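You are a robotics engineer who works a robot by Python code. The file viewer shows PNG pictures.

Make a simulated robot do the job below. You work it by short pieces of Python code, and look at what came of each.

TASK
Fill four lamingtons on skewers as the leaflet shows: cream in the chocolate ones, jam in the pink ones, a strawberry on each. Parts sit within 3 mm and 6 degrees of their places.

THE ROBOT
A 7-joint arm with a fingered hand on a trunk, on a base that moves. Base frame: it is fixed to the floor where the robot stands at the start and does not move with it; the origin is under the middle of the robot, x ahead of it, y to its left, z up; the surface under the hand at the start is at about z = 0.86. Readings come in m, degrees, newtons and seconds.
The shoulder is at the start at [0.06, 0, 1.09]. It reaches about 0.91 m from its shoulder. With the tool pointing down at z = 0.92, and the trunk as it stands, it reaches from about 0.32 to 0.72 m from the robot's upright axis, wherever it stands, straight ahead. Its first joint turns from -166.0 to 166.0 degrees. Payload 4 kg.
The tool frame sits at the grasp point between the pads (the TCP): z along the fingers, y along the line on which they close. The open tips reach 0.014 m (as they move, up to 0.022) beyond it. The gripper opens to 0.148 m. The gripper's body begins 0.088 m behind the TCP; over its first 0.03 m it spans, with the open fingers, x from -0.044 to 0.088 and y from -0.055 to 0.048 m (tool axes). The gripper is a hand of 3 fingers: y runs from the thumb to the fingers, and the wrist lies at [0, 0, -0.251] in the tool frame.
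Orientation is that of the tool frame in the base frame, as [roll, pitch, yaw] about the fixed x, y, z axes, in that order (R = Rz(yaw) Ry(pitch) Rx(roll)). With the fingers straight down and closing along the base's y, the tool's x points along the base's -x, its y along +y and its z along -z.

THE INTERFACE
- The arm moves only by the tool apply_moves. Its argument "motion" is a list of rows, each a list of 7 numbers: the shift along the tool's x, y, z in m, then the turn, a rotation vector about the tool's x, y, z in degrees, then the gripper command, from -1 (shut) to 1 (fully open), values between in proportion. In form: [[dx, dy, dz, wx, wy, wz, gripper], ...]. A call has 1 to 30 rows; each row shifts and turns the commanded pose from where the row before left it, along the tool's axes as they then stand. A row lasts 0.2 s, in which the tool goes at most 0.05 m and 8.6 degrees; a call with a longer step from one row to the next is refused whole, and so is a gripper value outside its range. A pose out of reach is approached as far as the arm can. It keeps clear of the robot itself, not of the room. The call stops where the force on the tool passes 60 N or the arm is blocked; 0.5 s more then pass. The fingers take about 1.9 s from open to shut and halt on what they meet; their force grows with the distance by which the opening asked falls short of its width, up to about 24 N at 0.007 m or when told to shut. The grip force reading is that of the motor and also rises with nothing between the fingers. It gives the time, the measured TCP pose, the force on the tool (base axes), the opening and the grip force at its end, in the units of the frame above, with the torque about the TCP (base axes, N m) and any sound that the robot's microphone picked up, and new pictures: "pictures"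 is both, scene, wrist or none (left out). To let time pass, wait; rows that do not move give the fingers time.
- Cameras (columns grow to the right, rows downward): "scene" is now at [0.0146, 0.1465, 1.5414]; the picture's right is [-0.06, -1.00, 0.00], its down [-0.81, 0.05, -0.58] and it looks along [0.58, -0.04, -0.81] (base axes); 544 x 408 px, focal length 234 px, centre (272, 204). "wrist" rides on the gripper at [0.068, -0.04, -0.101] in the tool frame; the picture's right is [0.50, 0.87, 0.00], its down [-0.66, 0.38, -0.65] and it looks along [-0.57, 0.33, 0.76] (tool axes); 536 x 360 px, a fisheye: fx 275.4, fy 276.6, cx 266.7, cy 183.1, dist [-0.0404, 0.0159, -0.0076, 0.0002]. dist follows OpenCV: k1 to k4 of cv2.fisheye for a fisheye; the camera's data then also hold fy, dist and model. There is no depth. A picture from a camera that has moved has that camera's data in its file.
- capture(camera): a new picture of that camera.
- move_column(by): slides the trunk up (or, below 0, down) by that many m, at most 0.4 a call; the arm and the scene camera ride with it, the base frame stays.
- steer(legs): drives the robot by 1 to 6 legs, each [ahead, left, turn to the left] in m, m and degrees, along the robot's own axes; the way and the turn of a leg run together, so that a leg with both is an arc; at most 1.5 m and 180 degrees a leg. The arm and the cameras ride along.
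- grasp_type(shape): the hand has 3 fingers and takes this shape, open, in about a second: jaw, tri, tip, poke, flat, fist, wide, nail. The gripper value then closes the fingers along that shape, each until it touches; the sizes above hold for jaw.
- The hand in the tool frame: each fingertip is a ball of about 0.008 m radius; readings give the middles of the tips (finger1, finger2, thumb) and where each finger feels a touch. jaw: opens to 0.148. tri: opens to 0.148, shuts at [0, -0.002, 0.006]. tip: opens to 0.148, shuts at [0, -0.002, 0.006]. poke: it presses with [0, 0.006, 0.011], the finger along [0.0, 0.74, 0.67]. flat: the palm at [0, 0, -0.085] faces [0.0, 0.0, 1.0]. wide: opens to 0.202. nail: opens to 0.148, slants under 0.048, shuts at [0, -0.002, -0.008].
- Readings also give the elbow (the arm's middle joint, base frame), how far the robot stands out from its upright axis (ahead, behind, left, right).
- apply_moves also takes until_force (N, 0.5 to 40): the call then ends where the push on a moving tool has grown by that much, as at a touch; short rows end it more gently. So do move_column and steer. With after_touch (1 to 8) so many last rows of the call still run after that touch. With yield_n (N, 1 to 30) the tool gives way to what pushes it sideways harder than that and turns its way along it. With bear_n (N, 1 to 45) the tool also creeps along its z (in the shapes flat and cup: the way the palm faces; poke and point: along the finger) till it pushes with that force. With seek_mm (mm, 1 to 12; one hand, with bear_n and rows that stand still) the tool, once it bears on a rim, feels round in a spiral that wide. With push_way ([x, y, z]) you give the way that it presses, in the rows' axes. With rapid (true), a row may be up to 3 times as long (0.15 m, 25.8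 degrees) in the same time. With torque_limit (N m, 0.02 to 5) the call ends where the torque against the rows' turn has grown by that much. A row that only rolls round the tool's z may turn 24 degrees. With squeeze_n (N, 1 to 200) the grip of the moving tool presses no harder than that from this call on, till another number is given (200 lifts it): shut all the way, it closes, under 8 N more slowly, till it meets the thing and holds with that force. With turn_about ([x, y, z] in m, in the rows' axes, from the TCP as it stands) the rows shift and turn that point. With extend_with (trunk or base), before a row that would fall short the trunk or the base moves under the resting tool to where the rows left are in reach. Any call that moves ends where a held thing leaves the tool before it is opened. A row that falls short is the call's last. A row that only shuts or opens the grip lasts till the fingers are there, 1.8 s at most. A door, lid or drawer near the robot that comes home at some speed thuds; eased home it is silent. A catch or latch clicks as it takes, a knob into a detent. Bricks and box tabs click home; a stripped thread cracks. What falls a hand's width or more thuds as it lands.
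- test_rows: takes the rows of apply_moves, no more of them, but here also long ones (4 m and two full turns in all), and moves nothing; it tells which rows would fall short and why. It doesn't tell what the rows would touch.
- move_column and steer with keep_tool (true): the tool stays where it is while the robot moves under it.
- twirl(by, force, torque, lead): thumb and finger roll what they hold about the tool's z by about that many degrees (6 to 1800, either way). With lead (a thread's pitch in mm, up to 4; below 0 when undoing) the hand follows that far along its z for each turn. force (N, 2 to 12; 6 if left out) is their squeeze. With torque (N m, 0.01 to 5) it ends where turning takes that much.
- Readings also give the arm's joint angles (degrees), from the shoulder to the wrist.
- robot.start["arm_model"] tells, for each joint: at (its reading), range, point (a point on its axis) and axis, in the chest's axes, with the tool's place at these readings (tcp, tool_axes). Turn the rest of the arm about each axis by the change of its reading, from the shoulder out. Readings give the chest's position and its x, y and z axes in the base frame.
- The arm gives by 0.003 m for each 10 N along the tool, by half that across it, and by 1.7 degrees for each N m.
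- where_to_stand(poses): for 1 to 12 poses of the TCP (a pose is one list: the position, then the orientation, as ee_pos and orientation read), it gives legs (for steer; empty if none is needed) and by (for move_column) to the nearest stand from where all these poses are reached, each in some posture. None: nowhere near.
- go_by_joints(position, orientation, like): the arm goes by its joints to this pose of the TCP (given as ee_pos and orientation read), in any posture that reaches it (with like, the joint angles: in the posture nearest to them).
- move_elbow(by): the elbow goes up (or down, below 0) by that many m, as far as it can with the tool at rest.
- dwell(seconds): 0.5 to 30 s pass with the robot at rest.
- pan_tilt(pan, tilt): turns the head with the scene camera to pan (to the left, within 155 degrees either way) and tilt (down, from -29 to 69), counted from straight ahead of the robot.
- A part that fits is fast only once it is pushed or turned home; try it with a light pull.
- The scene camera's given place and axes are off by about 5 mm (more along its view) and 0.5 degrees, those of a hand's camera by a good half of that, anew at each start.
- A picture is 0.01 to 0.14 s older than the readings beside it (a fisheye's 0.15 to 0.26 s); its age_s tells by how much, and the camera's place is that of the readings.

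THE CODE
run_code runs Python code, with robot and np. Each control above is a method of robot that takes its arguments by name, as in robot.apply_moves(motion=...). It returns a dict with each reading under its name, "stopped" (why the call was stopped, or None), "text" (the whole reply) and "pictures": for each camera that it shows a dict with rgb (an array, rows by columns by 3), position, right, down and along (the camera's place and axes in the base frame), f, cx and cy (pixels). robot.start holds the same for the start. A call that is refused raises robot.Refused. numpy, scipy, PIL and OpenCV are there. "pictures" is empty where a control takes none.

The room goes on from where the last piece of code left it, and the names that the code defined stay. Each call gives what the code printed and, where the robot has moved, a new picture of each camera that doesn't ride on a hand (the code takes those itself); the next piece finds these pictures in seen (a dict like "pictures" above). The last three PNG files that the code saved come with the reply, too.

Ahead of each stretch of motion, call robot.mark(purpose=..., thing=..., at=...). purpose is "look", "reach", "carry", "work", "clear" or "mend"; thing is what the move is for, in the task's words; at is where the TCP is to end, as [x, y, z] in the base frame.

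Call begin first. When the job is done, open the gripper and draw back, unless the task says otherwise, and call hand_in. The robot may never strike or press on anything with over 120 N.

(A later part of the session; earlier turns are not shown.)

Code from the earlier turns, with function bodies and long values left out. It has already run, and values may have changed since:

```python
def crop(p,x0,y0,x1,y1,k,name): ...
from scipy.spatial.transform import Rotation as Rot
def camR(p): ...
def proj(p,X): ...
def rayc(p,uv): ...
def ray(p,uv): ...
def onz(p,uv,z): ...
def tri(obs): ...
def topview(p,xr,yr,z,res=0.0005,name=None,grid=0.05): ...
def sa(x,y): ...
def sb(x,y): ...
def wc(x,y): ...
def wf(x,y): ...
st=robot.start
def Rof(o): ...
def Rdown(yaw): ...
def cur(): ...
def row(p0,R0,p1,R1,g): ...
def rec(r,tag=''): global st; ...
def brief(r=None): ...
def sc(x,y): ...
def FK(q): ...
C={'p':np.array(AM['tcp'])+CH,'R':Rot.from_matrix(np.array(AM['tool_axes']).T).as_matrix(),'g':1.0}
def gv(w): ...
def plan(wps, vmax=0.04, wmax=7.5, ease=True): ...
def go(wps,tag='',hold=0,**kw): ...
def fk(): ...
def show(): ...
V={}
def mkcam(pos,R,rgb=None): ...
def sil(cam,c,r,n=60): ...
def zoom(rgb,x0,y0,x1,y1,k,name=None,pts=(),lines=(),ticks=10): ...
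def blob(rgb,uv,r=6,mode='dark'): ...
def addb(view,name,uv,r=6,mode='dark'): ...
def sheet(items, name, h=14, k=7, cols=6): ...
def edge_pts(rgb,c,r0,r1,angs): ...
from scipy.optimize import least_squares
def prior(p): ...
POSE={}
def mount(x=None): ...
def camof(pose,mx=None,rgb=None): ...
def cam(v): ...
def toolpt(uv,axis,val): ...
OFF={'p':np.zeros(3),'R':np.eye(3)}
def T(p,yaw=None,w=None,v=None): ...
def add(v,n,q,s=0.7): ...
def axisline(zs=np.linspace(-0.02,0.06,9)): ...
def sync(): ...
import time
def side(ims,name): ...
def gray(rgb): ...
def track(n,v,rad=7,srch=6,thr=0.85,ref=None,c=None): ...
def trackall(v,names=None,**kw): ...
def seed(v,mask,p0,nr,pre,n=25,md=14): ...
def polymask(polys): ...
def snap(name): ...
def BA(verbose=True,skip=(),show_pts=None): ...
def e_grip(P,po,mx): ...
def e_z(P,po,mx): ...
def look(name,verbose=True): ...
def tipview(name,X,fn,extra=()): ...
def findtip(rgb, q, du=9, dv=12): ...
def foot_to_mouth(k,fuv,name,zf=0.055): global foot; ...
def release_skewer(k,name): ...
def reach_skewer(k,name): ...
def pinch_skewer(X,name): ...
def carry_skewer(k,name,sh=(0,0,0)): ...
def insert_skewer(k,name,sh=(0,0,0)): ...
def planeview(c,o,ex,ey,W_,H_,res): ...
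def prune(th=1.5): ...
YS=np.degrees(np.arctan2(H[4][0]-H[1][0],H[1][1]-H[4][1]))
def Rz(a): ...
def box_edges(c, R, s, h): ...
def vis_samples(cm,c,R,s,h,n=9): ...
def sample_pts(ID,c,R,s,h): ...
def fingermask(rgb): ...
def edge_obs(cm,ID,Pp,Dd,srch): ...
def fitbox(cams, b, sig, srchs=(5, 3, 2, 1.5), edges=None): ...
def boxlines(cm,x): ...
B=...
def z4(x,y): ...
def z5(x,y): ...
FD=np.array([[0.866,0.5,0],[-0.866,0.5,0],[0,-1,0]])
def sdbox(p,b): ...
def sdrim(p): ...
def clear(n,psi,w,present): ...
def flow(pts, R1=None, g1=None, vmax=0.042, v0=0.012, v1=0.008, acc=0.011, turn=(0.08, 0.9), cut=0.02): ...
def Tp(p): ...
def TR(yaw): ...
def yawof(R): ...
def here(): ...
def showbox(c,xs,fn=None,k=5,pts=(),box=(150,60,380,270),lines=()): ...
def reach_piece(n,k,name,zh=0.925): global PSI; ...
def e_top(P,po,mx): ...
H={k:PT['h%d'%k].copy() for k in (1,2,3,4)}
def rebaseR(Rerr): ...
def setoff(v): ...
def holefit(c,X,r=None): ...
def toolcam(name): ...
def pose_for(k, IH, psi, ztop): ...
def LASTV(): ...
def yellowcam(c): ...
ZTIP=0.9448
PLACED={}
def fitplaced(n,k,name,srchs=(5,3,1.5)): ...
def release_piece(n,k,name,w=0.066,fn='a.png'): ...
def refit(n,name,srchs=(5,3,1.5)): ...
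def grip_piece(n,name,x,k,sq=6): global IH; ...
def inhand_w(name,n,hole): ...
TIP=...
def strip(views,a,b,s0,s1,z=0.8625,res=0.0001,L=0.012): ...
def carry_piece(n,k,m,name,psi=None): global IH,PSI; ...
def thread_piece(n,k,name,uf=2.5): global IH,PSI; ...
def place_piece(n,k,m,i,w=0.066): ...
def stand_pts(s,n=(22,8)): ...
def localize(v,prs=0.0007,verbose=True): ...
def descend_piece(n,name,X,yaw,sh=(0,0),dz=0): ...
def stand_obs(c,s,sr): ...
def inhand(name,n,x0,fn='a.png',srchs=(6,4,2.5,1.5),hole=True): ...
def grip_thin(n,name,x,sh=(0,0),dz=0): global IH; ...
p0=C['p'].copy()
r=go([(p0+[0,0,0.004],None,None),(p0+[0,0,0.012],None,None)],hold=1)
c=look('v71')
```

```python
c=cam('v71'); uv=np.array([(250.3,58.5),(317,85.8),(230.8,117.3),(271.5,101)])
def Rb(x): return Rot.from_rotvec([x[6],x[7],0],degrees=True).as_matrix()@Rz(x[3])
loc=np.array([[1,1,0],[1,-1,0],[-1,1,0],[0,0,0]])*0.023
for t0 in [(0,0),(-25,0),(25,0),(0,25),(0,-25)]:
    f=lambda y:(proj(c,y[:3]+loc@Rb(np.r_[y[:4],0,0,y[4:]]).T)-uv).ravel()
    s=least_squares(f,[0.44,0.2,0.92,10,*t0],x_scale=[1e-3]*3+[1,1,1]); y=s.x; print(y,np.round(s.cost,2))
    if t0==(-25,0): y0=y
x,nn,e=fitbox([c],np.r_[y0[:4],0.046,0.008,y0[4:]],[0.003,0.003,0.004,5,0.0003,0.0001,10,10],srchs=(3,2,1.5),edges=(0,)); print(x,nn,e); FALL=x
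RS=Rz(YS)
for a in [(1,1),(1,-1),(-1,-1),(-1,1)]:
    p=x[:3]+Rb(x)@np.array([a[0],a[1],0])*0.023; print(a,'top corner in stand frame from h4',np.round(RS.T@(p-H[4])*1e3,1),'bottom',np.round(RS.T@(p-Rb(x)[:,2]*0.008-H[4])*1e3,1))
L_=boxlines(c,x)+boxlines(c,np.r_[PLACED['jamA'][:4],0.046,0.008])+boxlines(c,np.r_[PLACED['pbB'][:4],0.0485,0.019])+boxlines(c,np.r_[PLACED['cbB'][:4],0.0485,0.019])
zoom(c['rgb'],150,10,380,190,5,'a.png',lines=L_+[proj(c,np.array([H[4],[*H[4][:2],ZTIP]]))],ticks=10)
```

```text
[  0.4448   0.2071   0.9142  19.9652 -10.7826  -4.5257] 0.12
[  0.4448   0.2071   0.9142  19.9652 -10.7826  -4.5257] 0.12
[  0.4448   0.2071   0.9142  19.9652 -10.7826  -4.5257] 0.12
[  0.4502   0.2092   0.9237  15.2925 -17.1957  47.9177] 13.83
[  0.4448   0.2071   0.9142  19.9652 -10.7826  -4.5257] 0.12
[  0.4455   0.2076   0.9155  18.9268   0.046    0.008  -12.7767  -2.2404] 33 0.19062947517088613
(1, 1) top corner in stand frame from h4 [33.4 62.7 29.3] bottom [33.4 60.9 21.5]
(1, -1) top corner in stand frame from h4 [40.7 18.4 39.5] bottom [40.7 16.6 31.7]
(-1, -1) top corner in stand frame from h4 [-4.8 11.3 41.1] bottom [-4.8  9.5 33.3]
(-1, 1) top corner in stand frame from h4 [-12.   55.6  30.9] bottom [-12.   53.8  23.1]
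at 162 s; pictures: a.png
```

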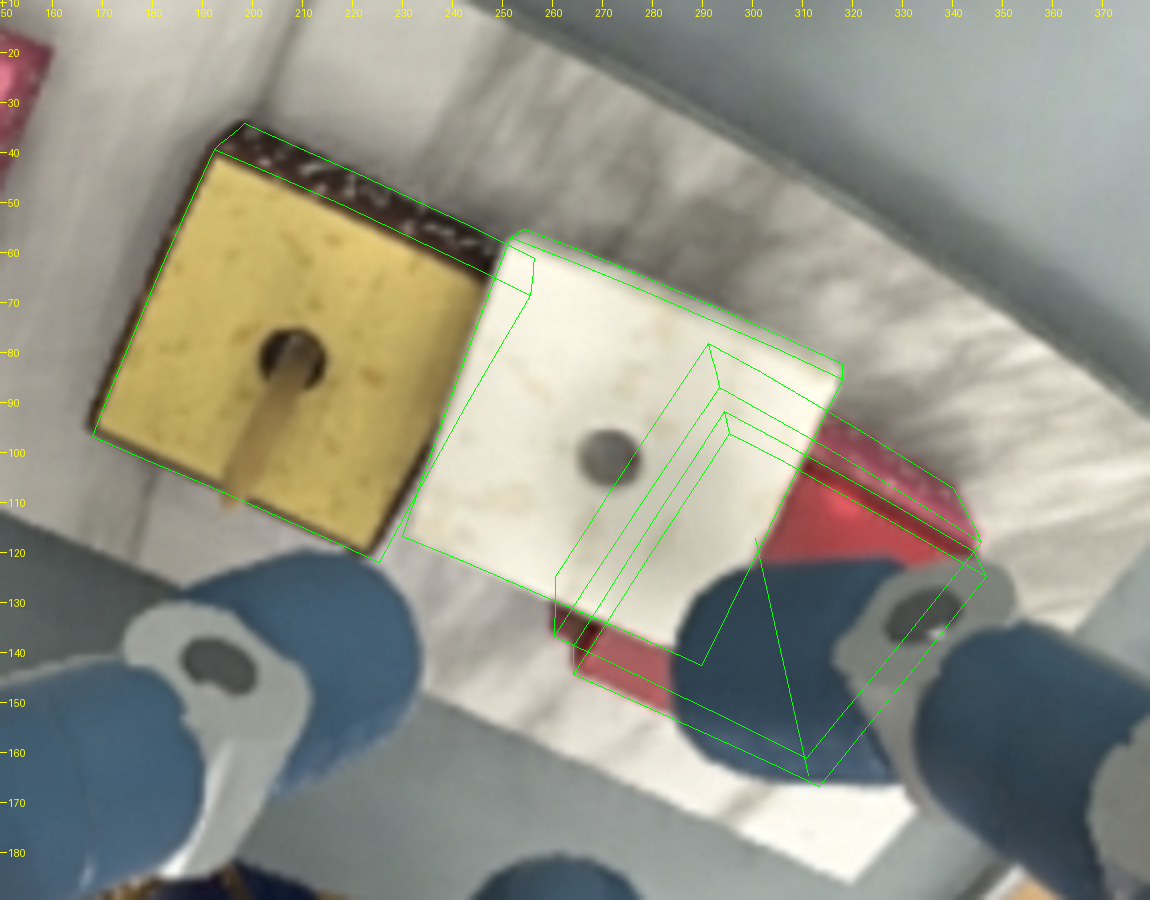

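```python
x,nn,e=fitbox([c],np.r_[0.444,0.207,0.9125,19,0.0455,0.008,-13,-2.5],[0.003,0.003,0.0007,5,0.0006,0.0001,2,3],srchs=(3,2,1.5),edges=(0,)); print(x,nn,e); FALL=x
def fall_pose(x,back):
    Rt=Rot.from_rotvec([x[6],x[7],0],degrees=True).as_matrix(); R=Rt@Rdown(x[3]-240); nrm=Rt[:,2]
    return x[:3]+nrm*(0.0065+back)+Rb(x)@np.array([0,-0.0015,0]),R
p1,R1=fall_pose(FALL,0.055); p2,_=fall_pose(FALL,0.0); print(p1,p2)
for f_ in FD: print('tip in stand frame',np.round(RS.T@(p2+R1@(f_*0.040+[0,0,0.006])-H[4])*1e3,1),np.round(RS.T@(p2+R1@(f_*0.031+[0,0,0.006])-H[4])*1e3,1),'hover',np.round(RS.T@(p1+R1@(f_*0.040+[0,0,0.006])-H[4])*1e3,1))
C['g']=gv(0.040); wp=flow([Tp(p1+[0,0,0.006]),Tp(p1)],R1,gv(0.064),vmax=0.02,v0=0.004,v1=0.004,acc=0.002,turn=(0,0.9))
print(len(wp),robot.test_rows(motion=plan(wp,wmax=8.5)[0])['text'])
robot.mark(purpose='mend',thing='cream layer',at=list(p2))
go(wp,hold=1,wmax=8.5)
c=look('v72'); x,nn,e=fitbox([cam('v71'),c],FALL,[0.003,0.003,0.002,5,0.0006,0.0001,3,3],srchs=(4,2.5,1.5),edges=(0,)); print(x,nn,e); FALL=x
zoom(c['rgb'],120,10,420,260,4,'a.png',lines=boxlines(c,x)+boxlines(c,np.r_[PLACED['jamA'][:4],0.046,0.008]),pts=[proj(c,[*H[j][:2],ZTIP]) for j in H],ticks=10)
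```

```text
[  0.4446   0.2067   0.9127  18.9286   0.0468   0.008  -12.8347  -2.2136] 33 0.1774985588977344
[0.4427 0.219  0.9729] [0.4448 0.2068 0.9193]
tip in stand frame [19.8 -3.5 42.1] [18.4  5.2 40.1] hover [19.8  8.9 95.6]
tip in stand frame [-23.9  48.9  30. ] [-15.5  45.8  30.7] hover [-23.9  61.3  83.5]
tip in stand frame [44.5 59.6 27.5] [37.5 54.1 28.8] hover [44.5 72.  81.1]
12 every row is in reach
fingertips at the last pose, as now bent (base frame): [[0.448, 0.2, 0.974], [0.422, 0.221, 0.969], [0.456, 0.234, 0.966]]
t 165.1 cmd [0.4414 0.2189 0.9732] ee [0.4418, 0.2179, 0.9732] fk [0.4423 0.2184 0.9724] ori [171.7, -10.1, -40.3] F [-1.0, 0.4, 0.0] w 0.0631 gf 0.0 trunk -0.525
    {"joints allow a turn about the tool's z of": [70.0, -350.0]}
v72 pose [0.4423 0.219  0.9728] d [0.23 0.58 0.15] n 1 29 med 0.08
off [ 0.9  0.1 -0.4] [ 0.04  0.07 -0.08]
[  0.4451   0.2067   0.9122  19.1409   0.0474   0.008  -15.0776   1.1454] 68 0.3179959293747451
at 165 s; pictures: scene, a.png
```

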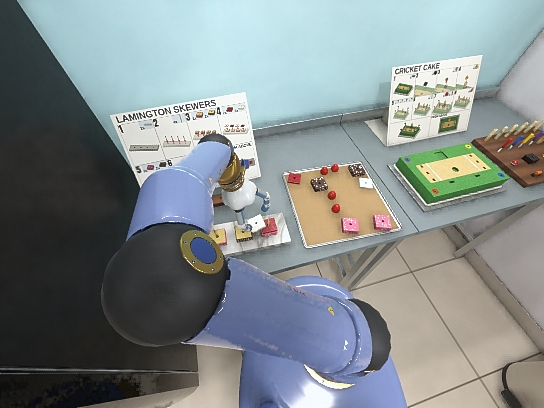

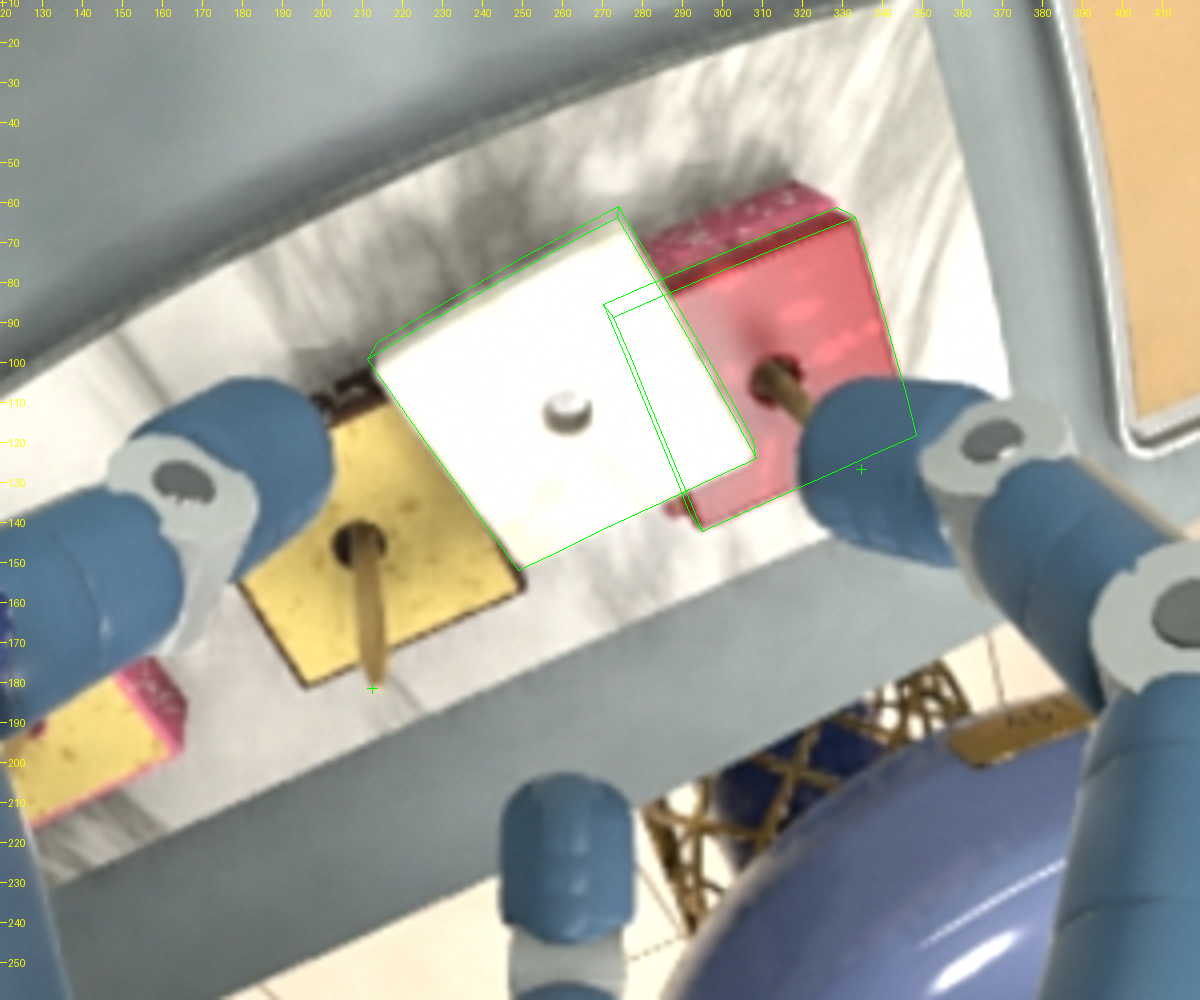

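```python
X,res=tri([(cam('v71'),(271.4,101.2)),(cam('v72'),(261.2,112.6))]); print(X,res,st['elbow'],st['joint angles'])
FALL=np.r_[onz(cam('v72'),(261.2,112.6),0.9126),19.0,0.046,0.008,-13.2,-2.3]; print(FALL)
p2,R1=fall_pose(FALL,0.0); p1,_=fall_pose(FALL,0.04); p3,_=fall_pose(FALL,0.012)
go([(Tp(p1),R1,None,0.015),(Tp(p3),None,None,0.014)])
r=go([(Tp(p2),None,None,0.004)],hold=1,until_force=2)
if r['stopped']: sync()
c=look('v73'); po=POSE['v73']; print('cream in tool',po[1].T@(FALL[:3]-po[0]),st['fingertips'])
zoom(c['rgb'],120,30,420,280,4,'a.png',lines=boxlines(c,FALL)+[axisline()],pts=[proj(c,FALL[:3])],ticks=10)
```

```text
[0.444  0.2065 0.9122] [array([-0.0563,  0.2911]), array([-0.1996, -0.233 ])] [0.1312, 0.2606, 1.3429] [-93.3, 40.4, -75.7, 113.9, 30.3, 61.0, 135.4]
[  0.444    0.2064   0.9126  19.       0.046    0.008  -13.2     -2.3   ]
t 166.4 cmd [0.4428 0.2092 0.9313] ee [0.4406, 0.2094, 0.9302] fk [0.4428 0.2091 0.9309] ori [171.2, -10.3, -40.2] F [1.0, 0.9, -0.1] w 0.0631 gf 0.0 trunk -0.525
    {"joints allow a turn about the tool's z of": [60.0, -360.0]}
t 167.3 cmd [0.4433 0.2064 0.9196] ee [0.4418, 0.2054, 0.9196] fk [0.4438 0.2057 0.9195] ori [171.2, -10.2, -40.3] F [0.2, -0.6, -0.7] w 0.0631 gf 0.0 trunk -0.525
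    {"joints allow a turn about the tool's z of": [60.0, -360.0]}
v73 pose [0.4433 0.2066 0.921 ] d [0.6  0.78 1.42] n 0 24 med 0.12
off [0.  0.2 1.3] [ 0.01  0.23 -0.14]
cream in tool [-0.0009 -0.0015  0.0082] [[0.034, 0.0208, 0.0066], [-0.0352, 0.0199, 0.0059], [0.0, -0.0398, 0.0058]]
at 167 s; pictures: scene, a.png
```

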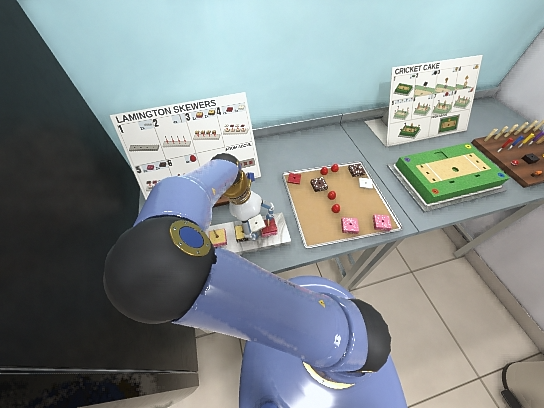

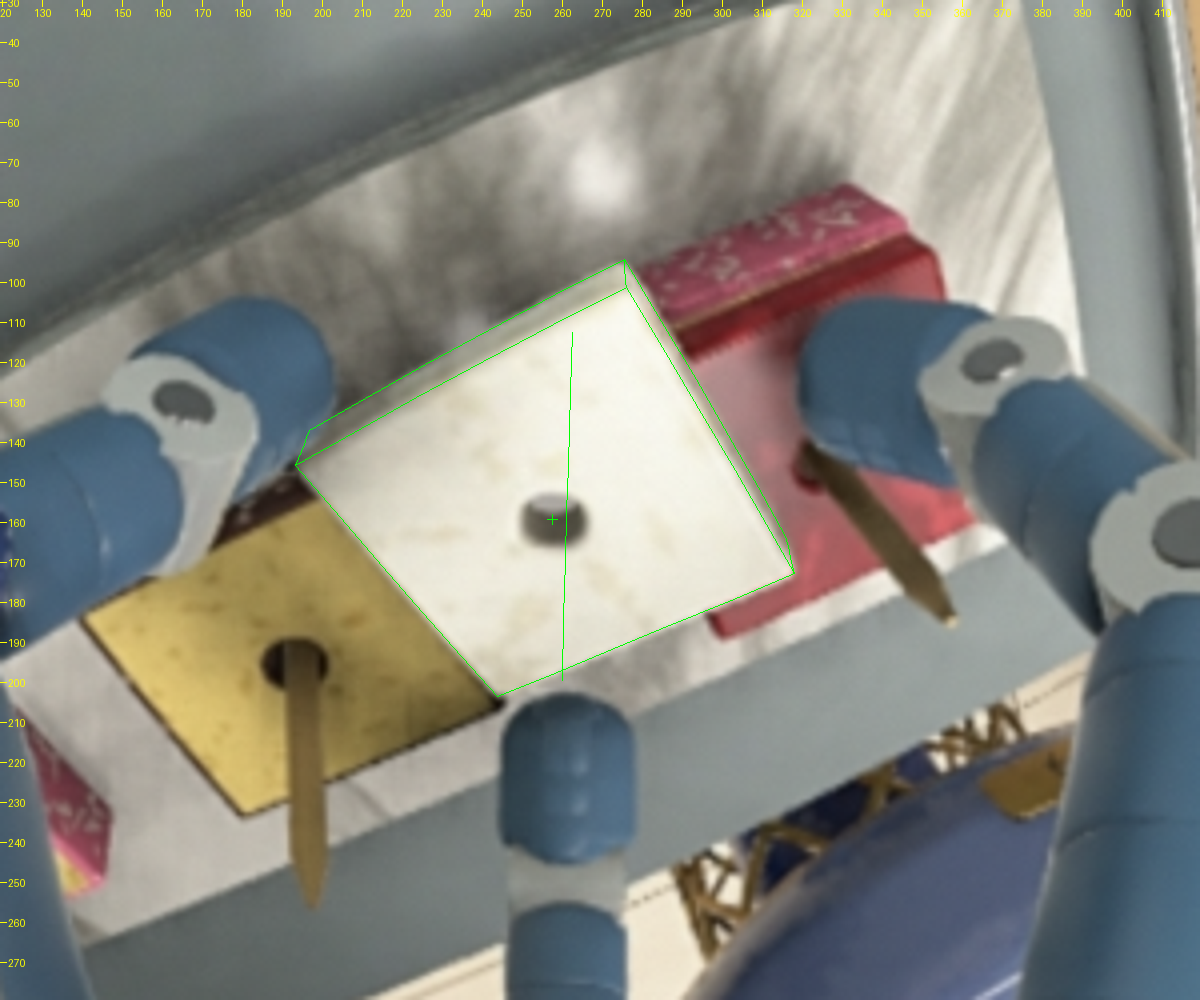

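```python
p0=C['p']+C['R']@np.array([-0.0004,-0.0007,0.0021])
go([(p0,None,None)],hold=1)
if 'touch' not in st:
    go([(p0,None,gv(0.040))],hold=2,squeeze_n=5); print(st['fingertips'])
c=look('v74'); IH=inhand('v74','whA',[0.0005,-0.001,-0.0062,-30],srchs=(8,5,3,1.5))
```

```text
t 167.8 cmd [0.4435 0.2067 0.9174] ee [0.4444, 0.2066, 0.9162] fk [0.4444 0.2061 0.9171] ori [171.3, -10.2, -40.2] F [0.1, -0.3, 0.3] w 0.0631 gf 0.1 trunk -0.525
    {"joints allow a turn about the tool's z of": [60.0, -360.0]}
t 168.8 cmd [0.4435 0.2067 0.9174] ee [0.4444, 0.2066, 0.9165] fk [0.4444 0.2064 0.9175] ori [171.2, -10.3, -40.2] F [0.4, -1.4, -0.9] w 0.0508 gf 4.9 trunk -0.525
    {'mean force': [-0.3, -0.26, -0.02], 'touch': [[0.0209, 0.012, 0.0075], [-0.0264, 0.0127, 0.005], [-0.0035, -0.029, 0.0062]], "joints allow a turn about the tool's z of": [60.0, -360.0]}
[[0.026, 0.0145, 0.005], [-0.0295, 0.017, 0.0061], [-0.0005, -0.0342, 0.0058]]
v74 pose [0.4446 0.2066 0.9172] d [0.65 0.23 0.1 ] n 0 23 med 0.12
off [ 1.  -0.1 -0.2] [-0.07  0.22 -0.05]
inhand [ 1.5  1.  -6. ] yaw -27.3 side 47.5 tilt -0.1 -1.1 32 0.1 hole [ 1.9  1.5 -6. ]
at 169 s; pictures: scene, a.png
```

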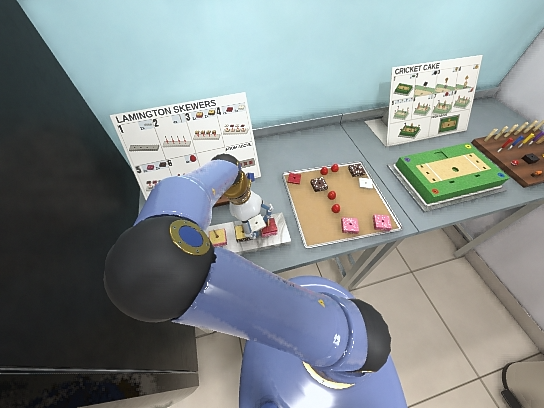

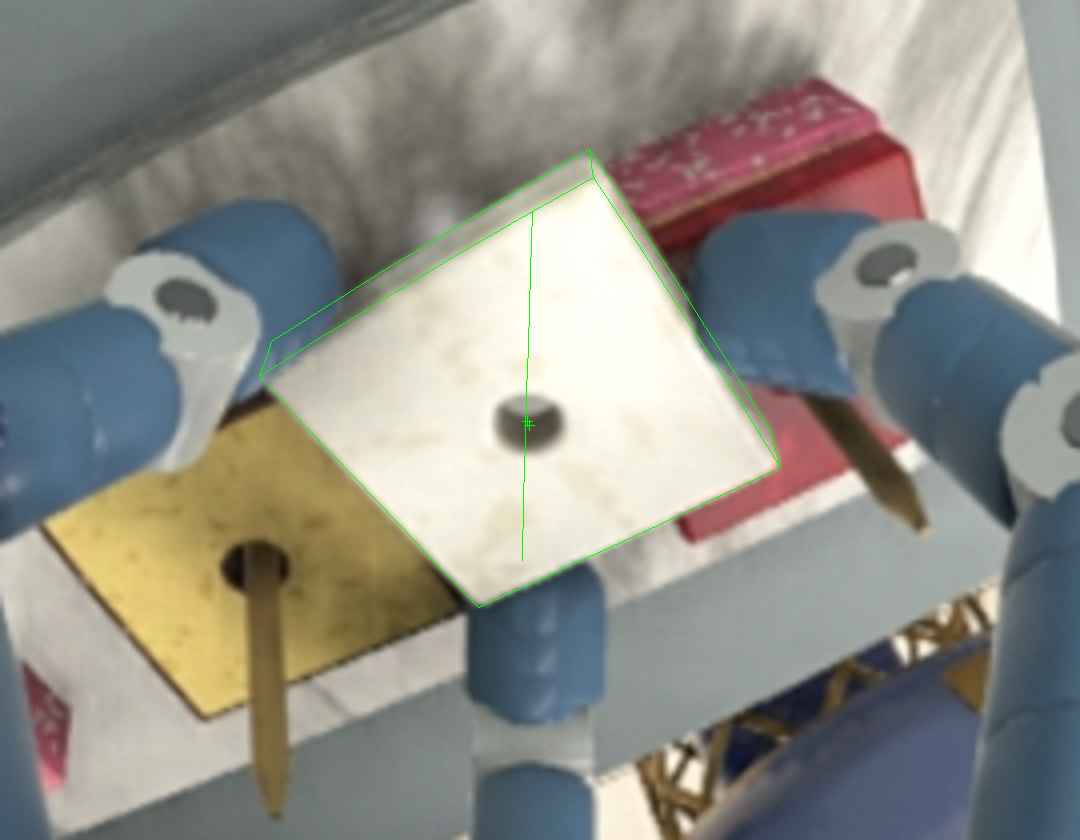

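```python
IH[:3]=[0.0015,0.0013,-0.0058]
PSI=YS-270-IH[3]; t=pose_for(3,IH,PSI,ZTIP+0.005+0.008); p0=here(); a=p0+RS@np.array([0,0.007,0])+[0,0,0.058]
robot.mark(purpose='mend',thing='cream layer',at=list(pose_for(3,IH,PSI,0.9073)))
wp=flow([Tp(a),Tp([t[0],t[1],0.977]),Tp(t)],Rdown(PSI),None,vmax=0.016,v0=0.005,v1=0.005,acc=0.005,cut=0.01,turn=(0.42,0.9))
tr=robot.test_rows(motion=plan(wp,wmax=8.5)[0])['text']; print(len(wp),tr)
if 'every row' in tr:
    r=go(wp,hold=1,wmax=8.5)
    if r['stopped']: sync()
    c=look('v75'); IH=inhand('v75','whA',IH[:4]); po=POSE['v75']; X=po[0]+po[1]@Rdown(0).T@IH[:3]; print('piece over',X,np.round((X-TIP[3])[:2]*1e3,1),st['elbow'],st['joint angles'])
```

```text
9 every row is in reach
fingertips at the last pose, as now bent (base frame): [[0.429, 0.217, 0.959], [0.394, 0.26, 0.958], [0.452, 0.267, 0.958]]
t 171.0 cmd [0.425  0.247  0.9638] ee [0.4252, 0.2464, 0.9635] fk [0.4262 0.2469 0.9636] ori [-179.9, 0.0, -53.0] F [0.8, 0.2, -0.7] w 0.0504 gf 5.0 trunk -0.525
    {'touch': [[0.0206, 0.0118, 0.0048], [-0.0257, 0.0122, 0.0055], [-0.0032, -0.0285, 0.0063]], "joints allow a turn about the tool's z of": [50.0, -350.0]}
v75 pose [0.4268 0.2468 0.9638] d [ 1.2  -0.16  0.45] n 2 22 med 0.09
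off [ 1.8 -0.1 -0. ] [ 0.05 -0.1  -0.19]
inhand [ 1.6  0.5 -5.6] yaw -27.9 side 47.2 tilt 0.2 -0.3 33 0.15 hole [ 2.2  1.1 -5.6]
piece over [0.4254 0.2478 0.9582] [1.4 0.8] [0.1329, 0.2377, 1.3604] [-92.9, 35.0, -74.7, 118.6, 40.6, 58.2, 140.1]
at 171 s; pictures: scene, a.png
```

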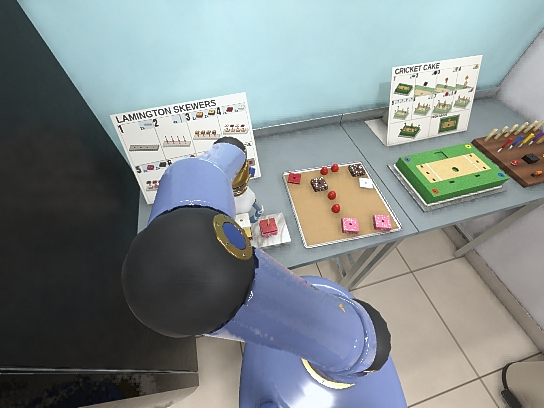

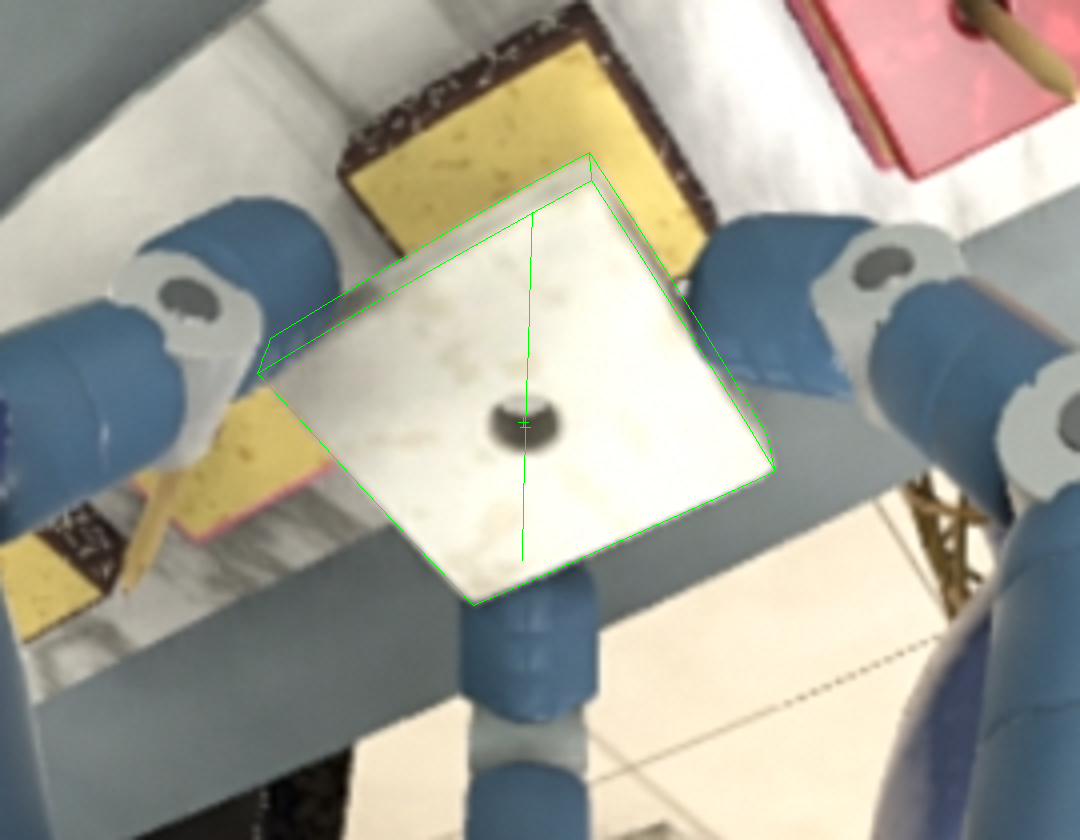

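```python
IH[:3]=[0.0007,0.0,-0.0043]
ok=thread_piece('whA',3,'v76'); print(ok)
c=cam('v76'); zoom(c['rgb'],130,60,400,290,4,'a.png',pts=[proj(c,[*H[3][:2],ZTIP]),proj(c,[*H[3][:2],0.9073])],ticks=10)
```

```text
t 174.4 cmd [0.4226 0.2468 0.9056] ee [0.4229, 0.246, 0.9108] fk [0.4241 0.2463 0.9121] ori [-179.8, 0.0, -52.0] F [-0.1, 0.3, 1.5] w 0.0509 gf 4.9 trunk -0.526
    {'stopped': "stopped in row 15: the force on the tool changed by as much as was asked; the commanded pose now lies on the row's line, as far along as the tool got", 'touch': [[0.0206, 0.0122, 0.0056], [-0.0268, 0.0113, 0.0063], [-0.0012, -0.0306, 0.0073]], "joints allow a turn about the tool's z of": [50.0, -360.0], 'stopped in row 15': "the force on the tool changed by as much as was asked; the commanded pose now lies on the row's line, as far along as the tool got"}
v76 pose [0.424  0.2464 0.9106] d [ 0.55  0.2  -0.79] n 1 24 med 0.06
off [ 1.4 -0.4 -0.7] [ 0.08 -0.15 -0.07]
inhand [ 0.9 -0.4 -4.1] yaw -27.6 side 46.8 tilt 0.5 0.3 31 0.1 hole [ 0.9 -0.4 -4.1]
piece top at [0.4238 0.2473 0.9065] want z 0.9073 err mm [-0.3  0.1] yaw err 0.4
True
at 174 s; pictures: scene, b.png, a.png
```

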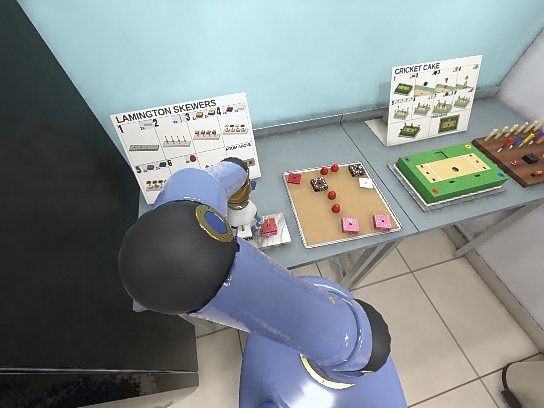

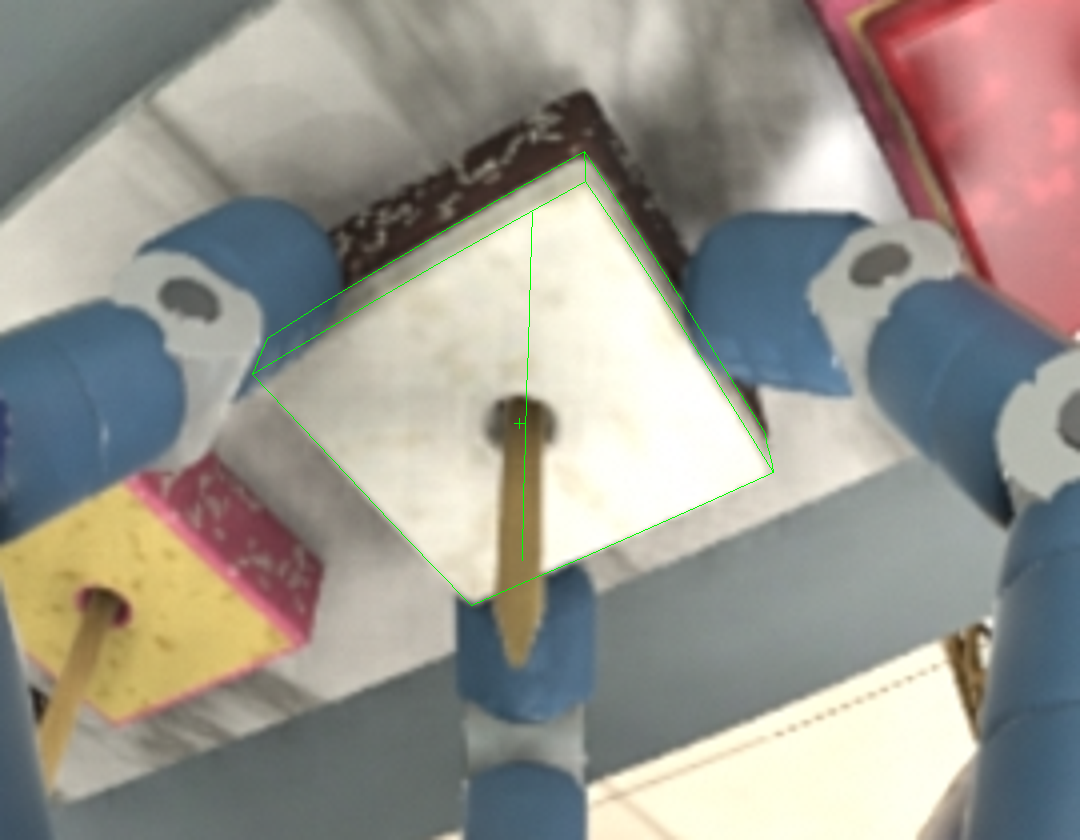

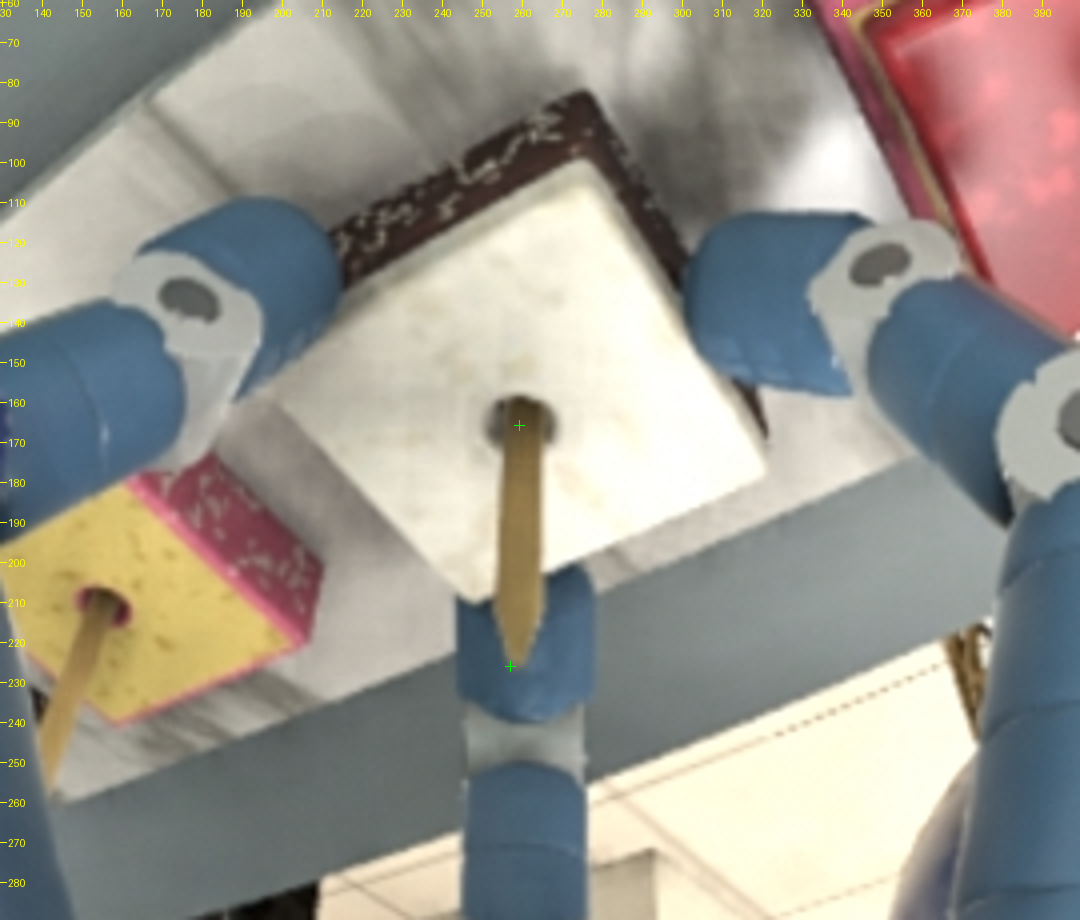

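```python
TIP[3]=onz(cam('v76'),(258.7,225.3),ZTIP); print('tip3',TIP[3]-H[3])
release_piece('whA',3,'v77',0.062,fn='b.png'); fitplaced('jamA',4,'v77')
c=cam('v77'); zoom(c['rgb'],60,0,440,290,3,'c.png',pts=[proj(c,[*H[j][:2],ZTIP]) for j in H],lines=boxlines(c,PLACED['jamA']),ticks=10)
WOPEN=0.062
x=reach_piece('jamB',-3,'v78'); print(st['elbow'],st['joint angles'])
```

```text
tip3 [ 0.0002 -0.0007  0.0642]
t 176.9 cmd [0.4226 0.2468 0.9727] ee [0.4234, 0.2466, 0.9716] fk [0.4247 0.2459 0.9726] ori [-179.9, -0.2, -52.2] F [-0.8, 0.4, -0.5] w 0.0617 gf 0.0 trunk -0.526
    {"joints allow a turn about the tool's z of": [50.0, -350.0]}
v77 pose [0.4247 0.246  0.9722] d [ 0.9  -0.01 -0.2 ] n 1 27 med 0.09
off [ 2.1 -0.8 -0.6] [ 0.05 -0.18 -0.12]
PLACED whA 3 err mm [1.3 0.3] z 0.9068 yaw err -0.0 side 47.9 36 0.41
PLACED jamA 4 err mm [-0.1 -1.1] z 0.9068 yaw err 1.3 side 45.5 36 0.11
t 181.8 cmd [0.6632 0.0606 0.9256] ee [0.6634, 0.06, 0.9241] fk [0.6635 0.0597 0.9248] ori [180.0, 0.3, 75.4] F [0.2, -0.6, 0.1] w 0.0617 gf 0.1 trunk -0.526
    {"joints allow a turn about the tool's z of": [190.0, -220.0]}
v78 pose [0.6634 0.0614 0.924 ] d [ 0.34  1.63 -0.34] n 1 0 med 0.18
off [ 0.2  0.8 -1.6] [-0.27  0.12 -0.09]
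jamB fit [  0.6643   0.0603   0.8712 -14.9493   0.0453   0.0081] 50 0.39 hole [0.6646 0.0603 0.8712] shift mm [-1.   0.5]
[0.3669, 0.1153, 1.2957] [-22.4, 47.7, -32.9, 77.4, 26.6, 62.7, 0.5]
at 182 s; pictures: scene, b.png, c.png, a.png
```

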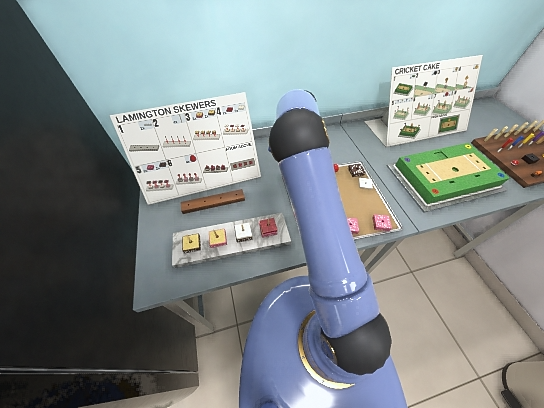

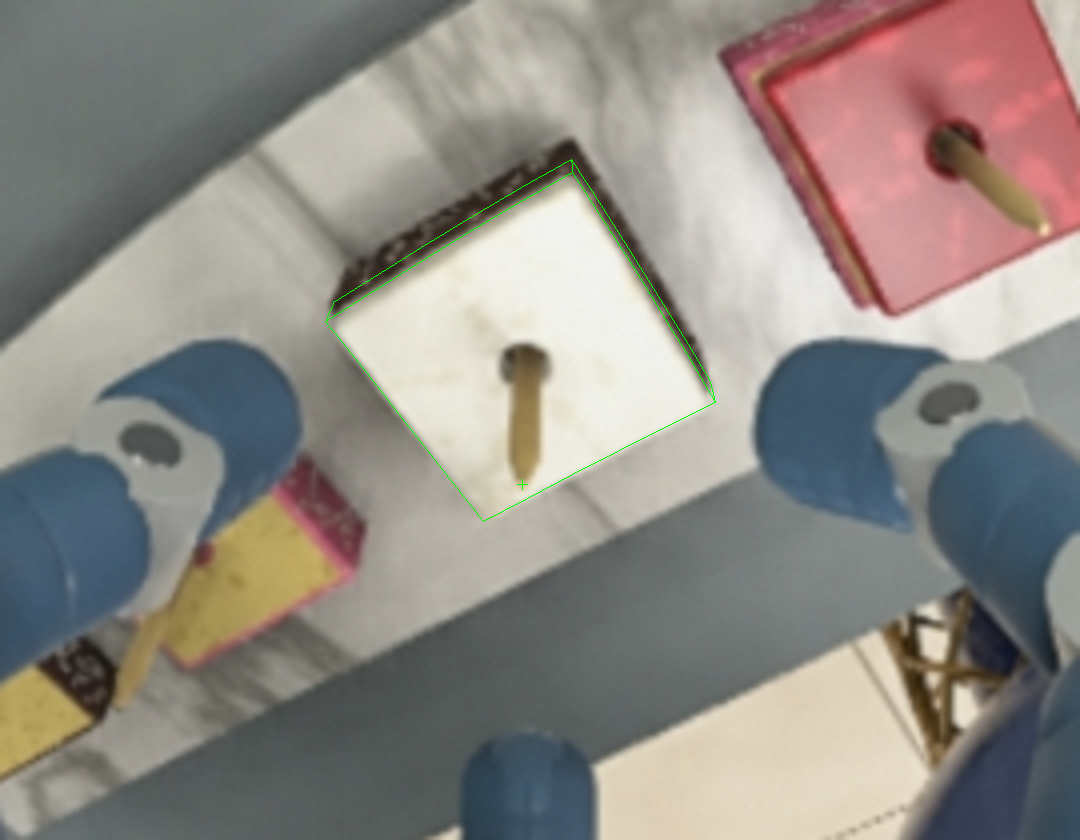

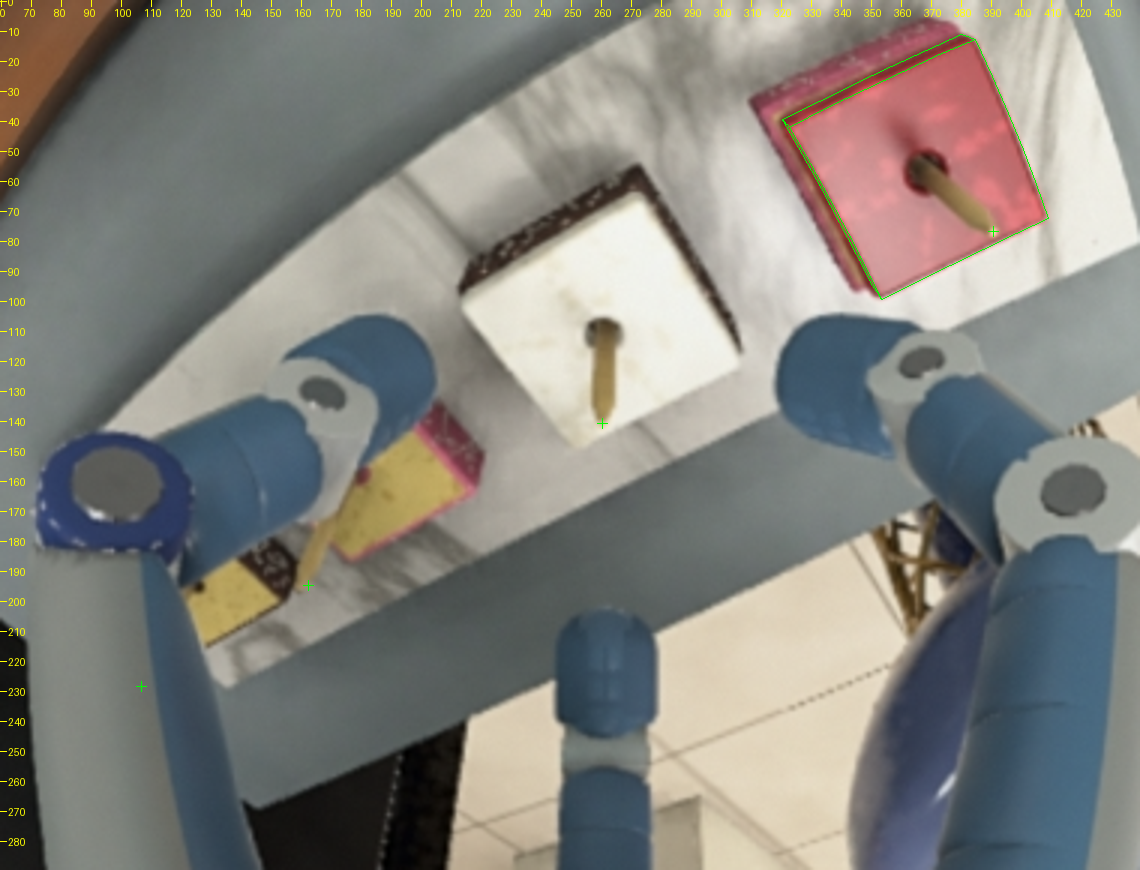

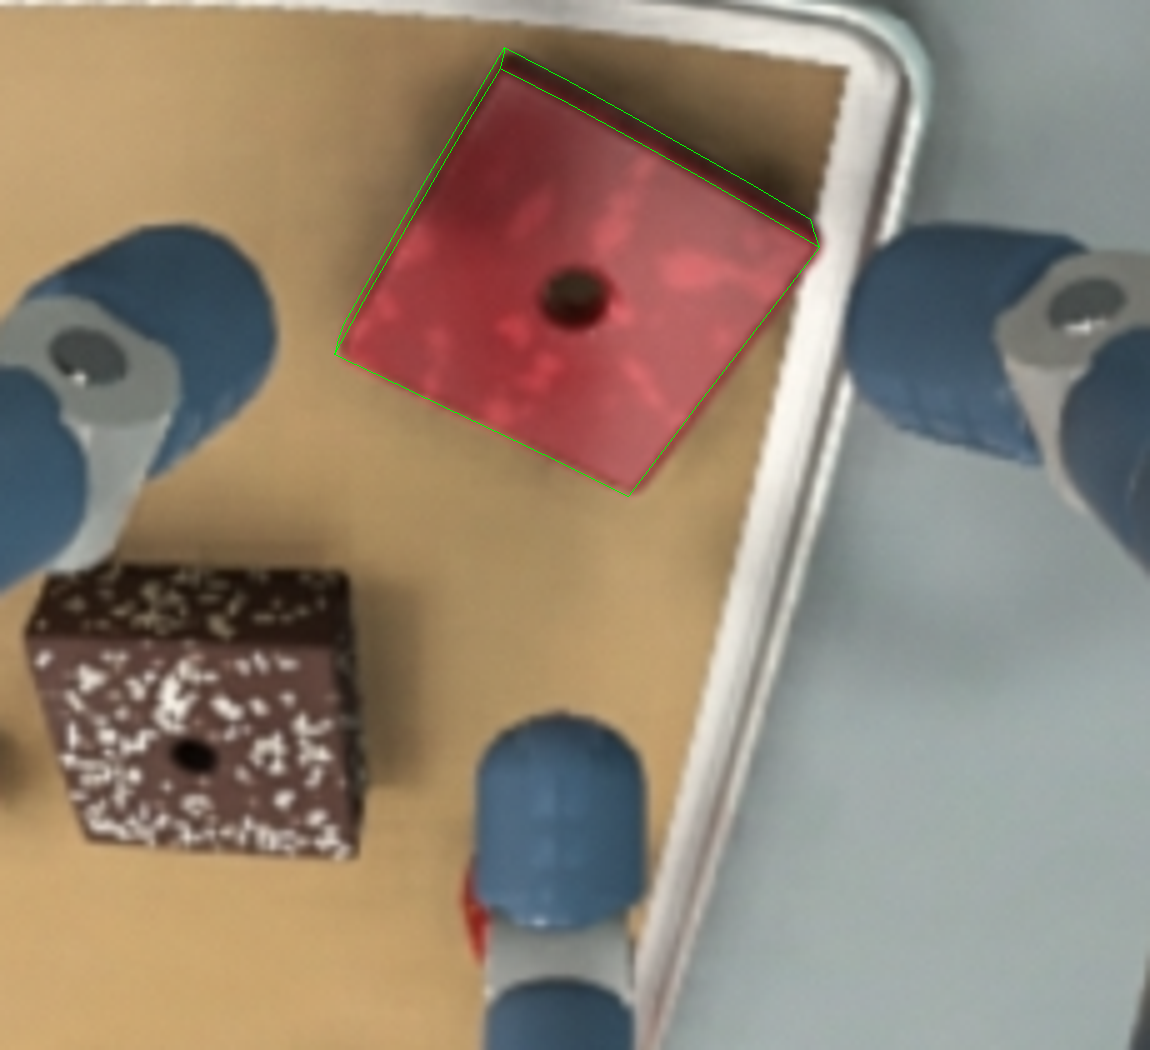

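```python
def land_thin(n,name,x,k,sh):
    x=x.copy(); x[4:6]=B[n][4:6]; R=TR(x[3]+30*k); X_=x[:2]+sh
    go(flow([Tp([*X_,0.905]),Tp([*X_,0.8865])],R,None,vmax=0.018,v0=0.012,v1=0.005,acc=0.006,turn=(0,0.5)),hold=1)
    c=look(name); q,X2=holefit(c,x[:3]); po=POSE[name]; e=X2-po[0]; e[:2]+=sh; print('err mm',np.round(e*1e3,1))
    if np.linalg.norm(e[:2])>0.003: showbox(c,[np.r_[X2,x[3:6]]],'c.png',k=3,box=(100,50,420,300),pts=[proj(c,X2)],lines=[axisline()]); return False
    r=go([(C['p']+[e[0]*0.8,e[1]*0.8,-0.002],None,None),(C['p']+[e[0]*0.8,e[1]*0.8,-0.011],None,None,0.0012)],until_force=1.5)
    if r['stopped']: C['p'][2]=fk()[0][2]-OFF['p'][2]-0.0005
    c=look(name+'b'); q,X2=holefit(c,x[:3]); po=POSE[name+'b']; print('in tool',np.round(po[1].T@(X2-po[0])*1e3,1))
    showbox(c,[np.r_[X2,x[3:6]]],'c.png',k=3,box=(100,50,420,300),pts=[proj(c,X2)],lines=[axisline()]); return True
a_=np.radians(x[3]+180); print(land_thin('jamB','v79',x,-3,0.004*np.array([np.cos(a_),np.sin(a_)])))
```

```text
t 183.0 cmd [0.6602 0.0605 0.8881] ee [0.6596, 0.0596, 0.8875] fk [0.6609 0.0594 0.8876] ori [-179.9, 0.3, 75.4] F [0.0, 0.6, -0.9] w 0.0617 gf 0.1 trunk -0.526
    {"joints allow a turn about the tool's z of": [190.0, -220.0]}
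v79 pose [0.6608 0.06   0.8873] d [ 0.71  0.18 -0.01] n 1 0 med 0.07
off [ 0.6 -0.5 -0.8] [-0.2   0.13  0.3 ]
err mm [ -0.2   1.6 -16.1]
t 185.4 cmd [0.6601 0.0618 0.8771] ee [0.6602, 0.061, 0.8792] fk [0.6613 0.0608 0.8805] ori [-179.9, 0.2, 74.8] F [0.0, 0.0, 1.6] w 0.0617 gf 0.0 trunk -0.526
    {'stopped': "stopped in row 9: the force on the tool changed by as much as was asked; the commanded pose now lies on the row's line, as far along as the tool got", 'touch': [[0.0342, 0.0184, 0.0144], None, None], "joints allow a turn about the tool's z of": [190.0, -220.0], 'stopped in row 9': "the force on the tool changed by as much as was asked; the commanded pose now lies on the row's line, as far along as the tool got"}
v79b pose [0.6608 0.0619 0.8791] d [ 0.2   1.09 -0.52] n 1 0 med 0.13
off [ 0.7  0.1 -1.8] [-0.2   0.05 -0.2 ]
in tool [-0.4  4.1  7.9]
True
at 185 s; pictures: scene, c.png
```

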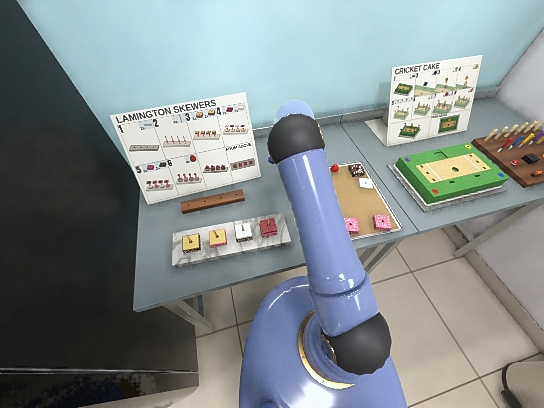

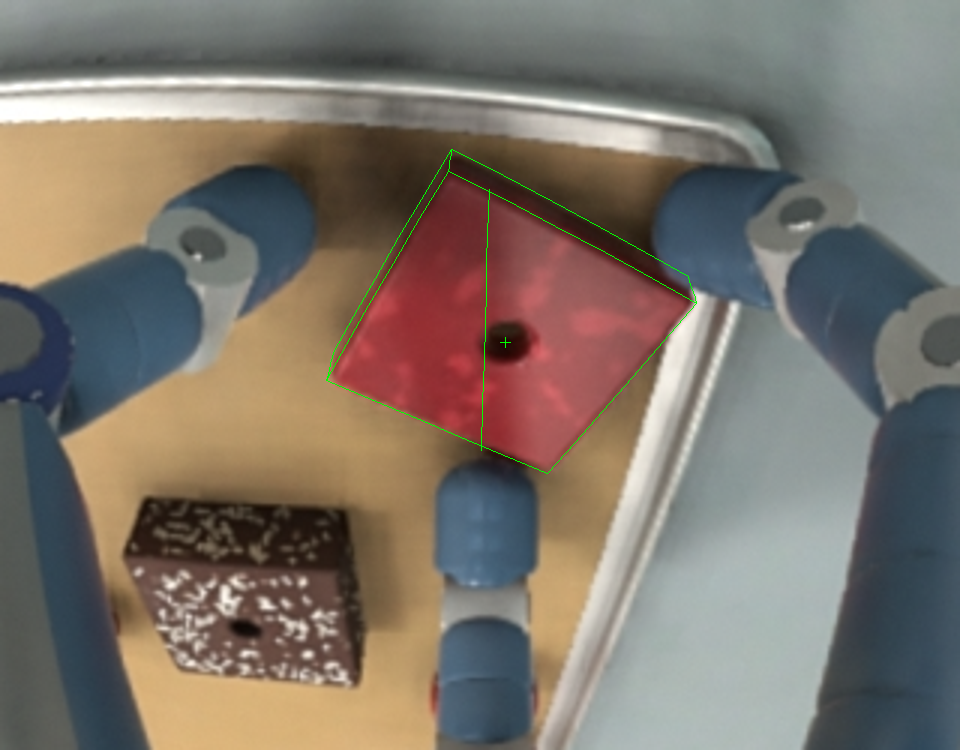

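```python
p0=C['p']+[0,0,0.0004]
go([(p0,None,None),(p0,None,gv(0.034))],hold=2,squeeze_n=5); print(st['fingertips'])
snap('v79g'); IH=inhand('v79g','jamB',[0.0005,0.003,-0.0078,0])
```

```text
t 186.6 cmd [0.6601 0.0618 0.8813] ee [0.66, 0.0616, 0.8784] fk [0.6603 0.0607 0.8805] ori [-179.8, 0.4, 75.0] F [0.7, -0.4, 0.3] w 0.0487 gf 4.4 trunk -0.526
    {'mean force': [0.28, -0.02, 0.01], 'touch': [[0.0228, 0.0147, 0.007], [-0.0241, 0.0156, 0.0072], [0.0003, -0.0221, 0.0073]], "joints allow a turn about the tool's z of": [190.0, -220.0]}
[[0.0294, 0.0139, 0.0061], [-0.0301, 0.0142, 0.0059], [0.0003, -0.0294, 0.0048]]
inhand [ 0.6  0.2 -7.9] yaw 3.0 side 45.0 tilt 3.2 0.7 41 0.38 hole [ 0.6  1.  -7.9]
at 187 s; pictures: scene, a.png
```

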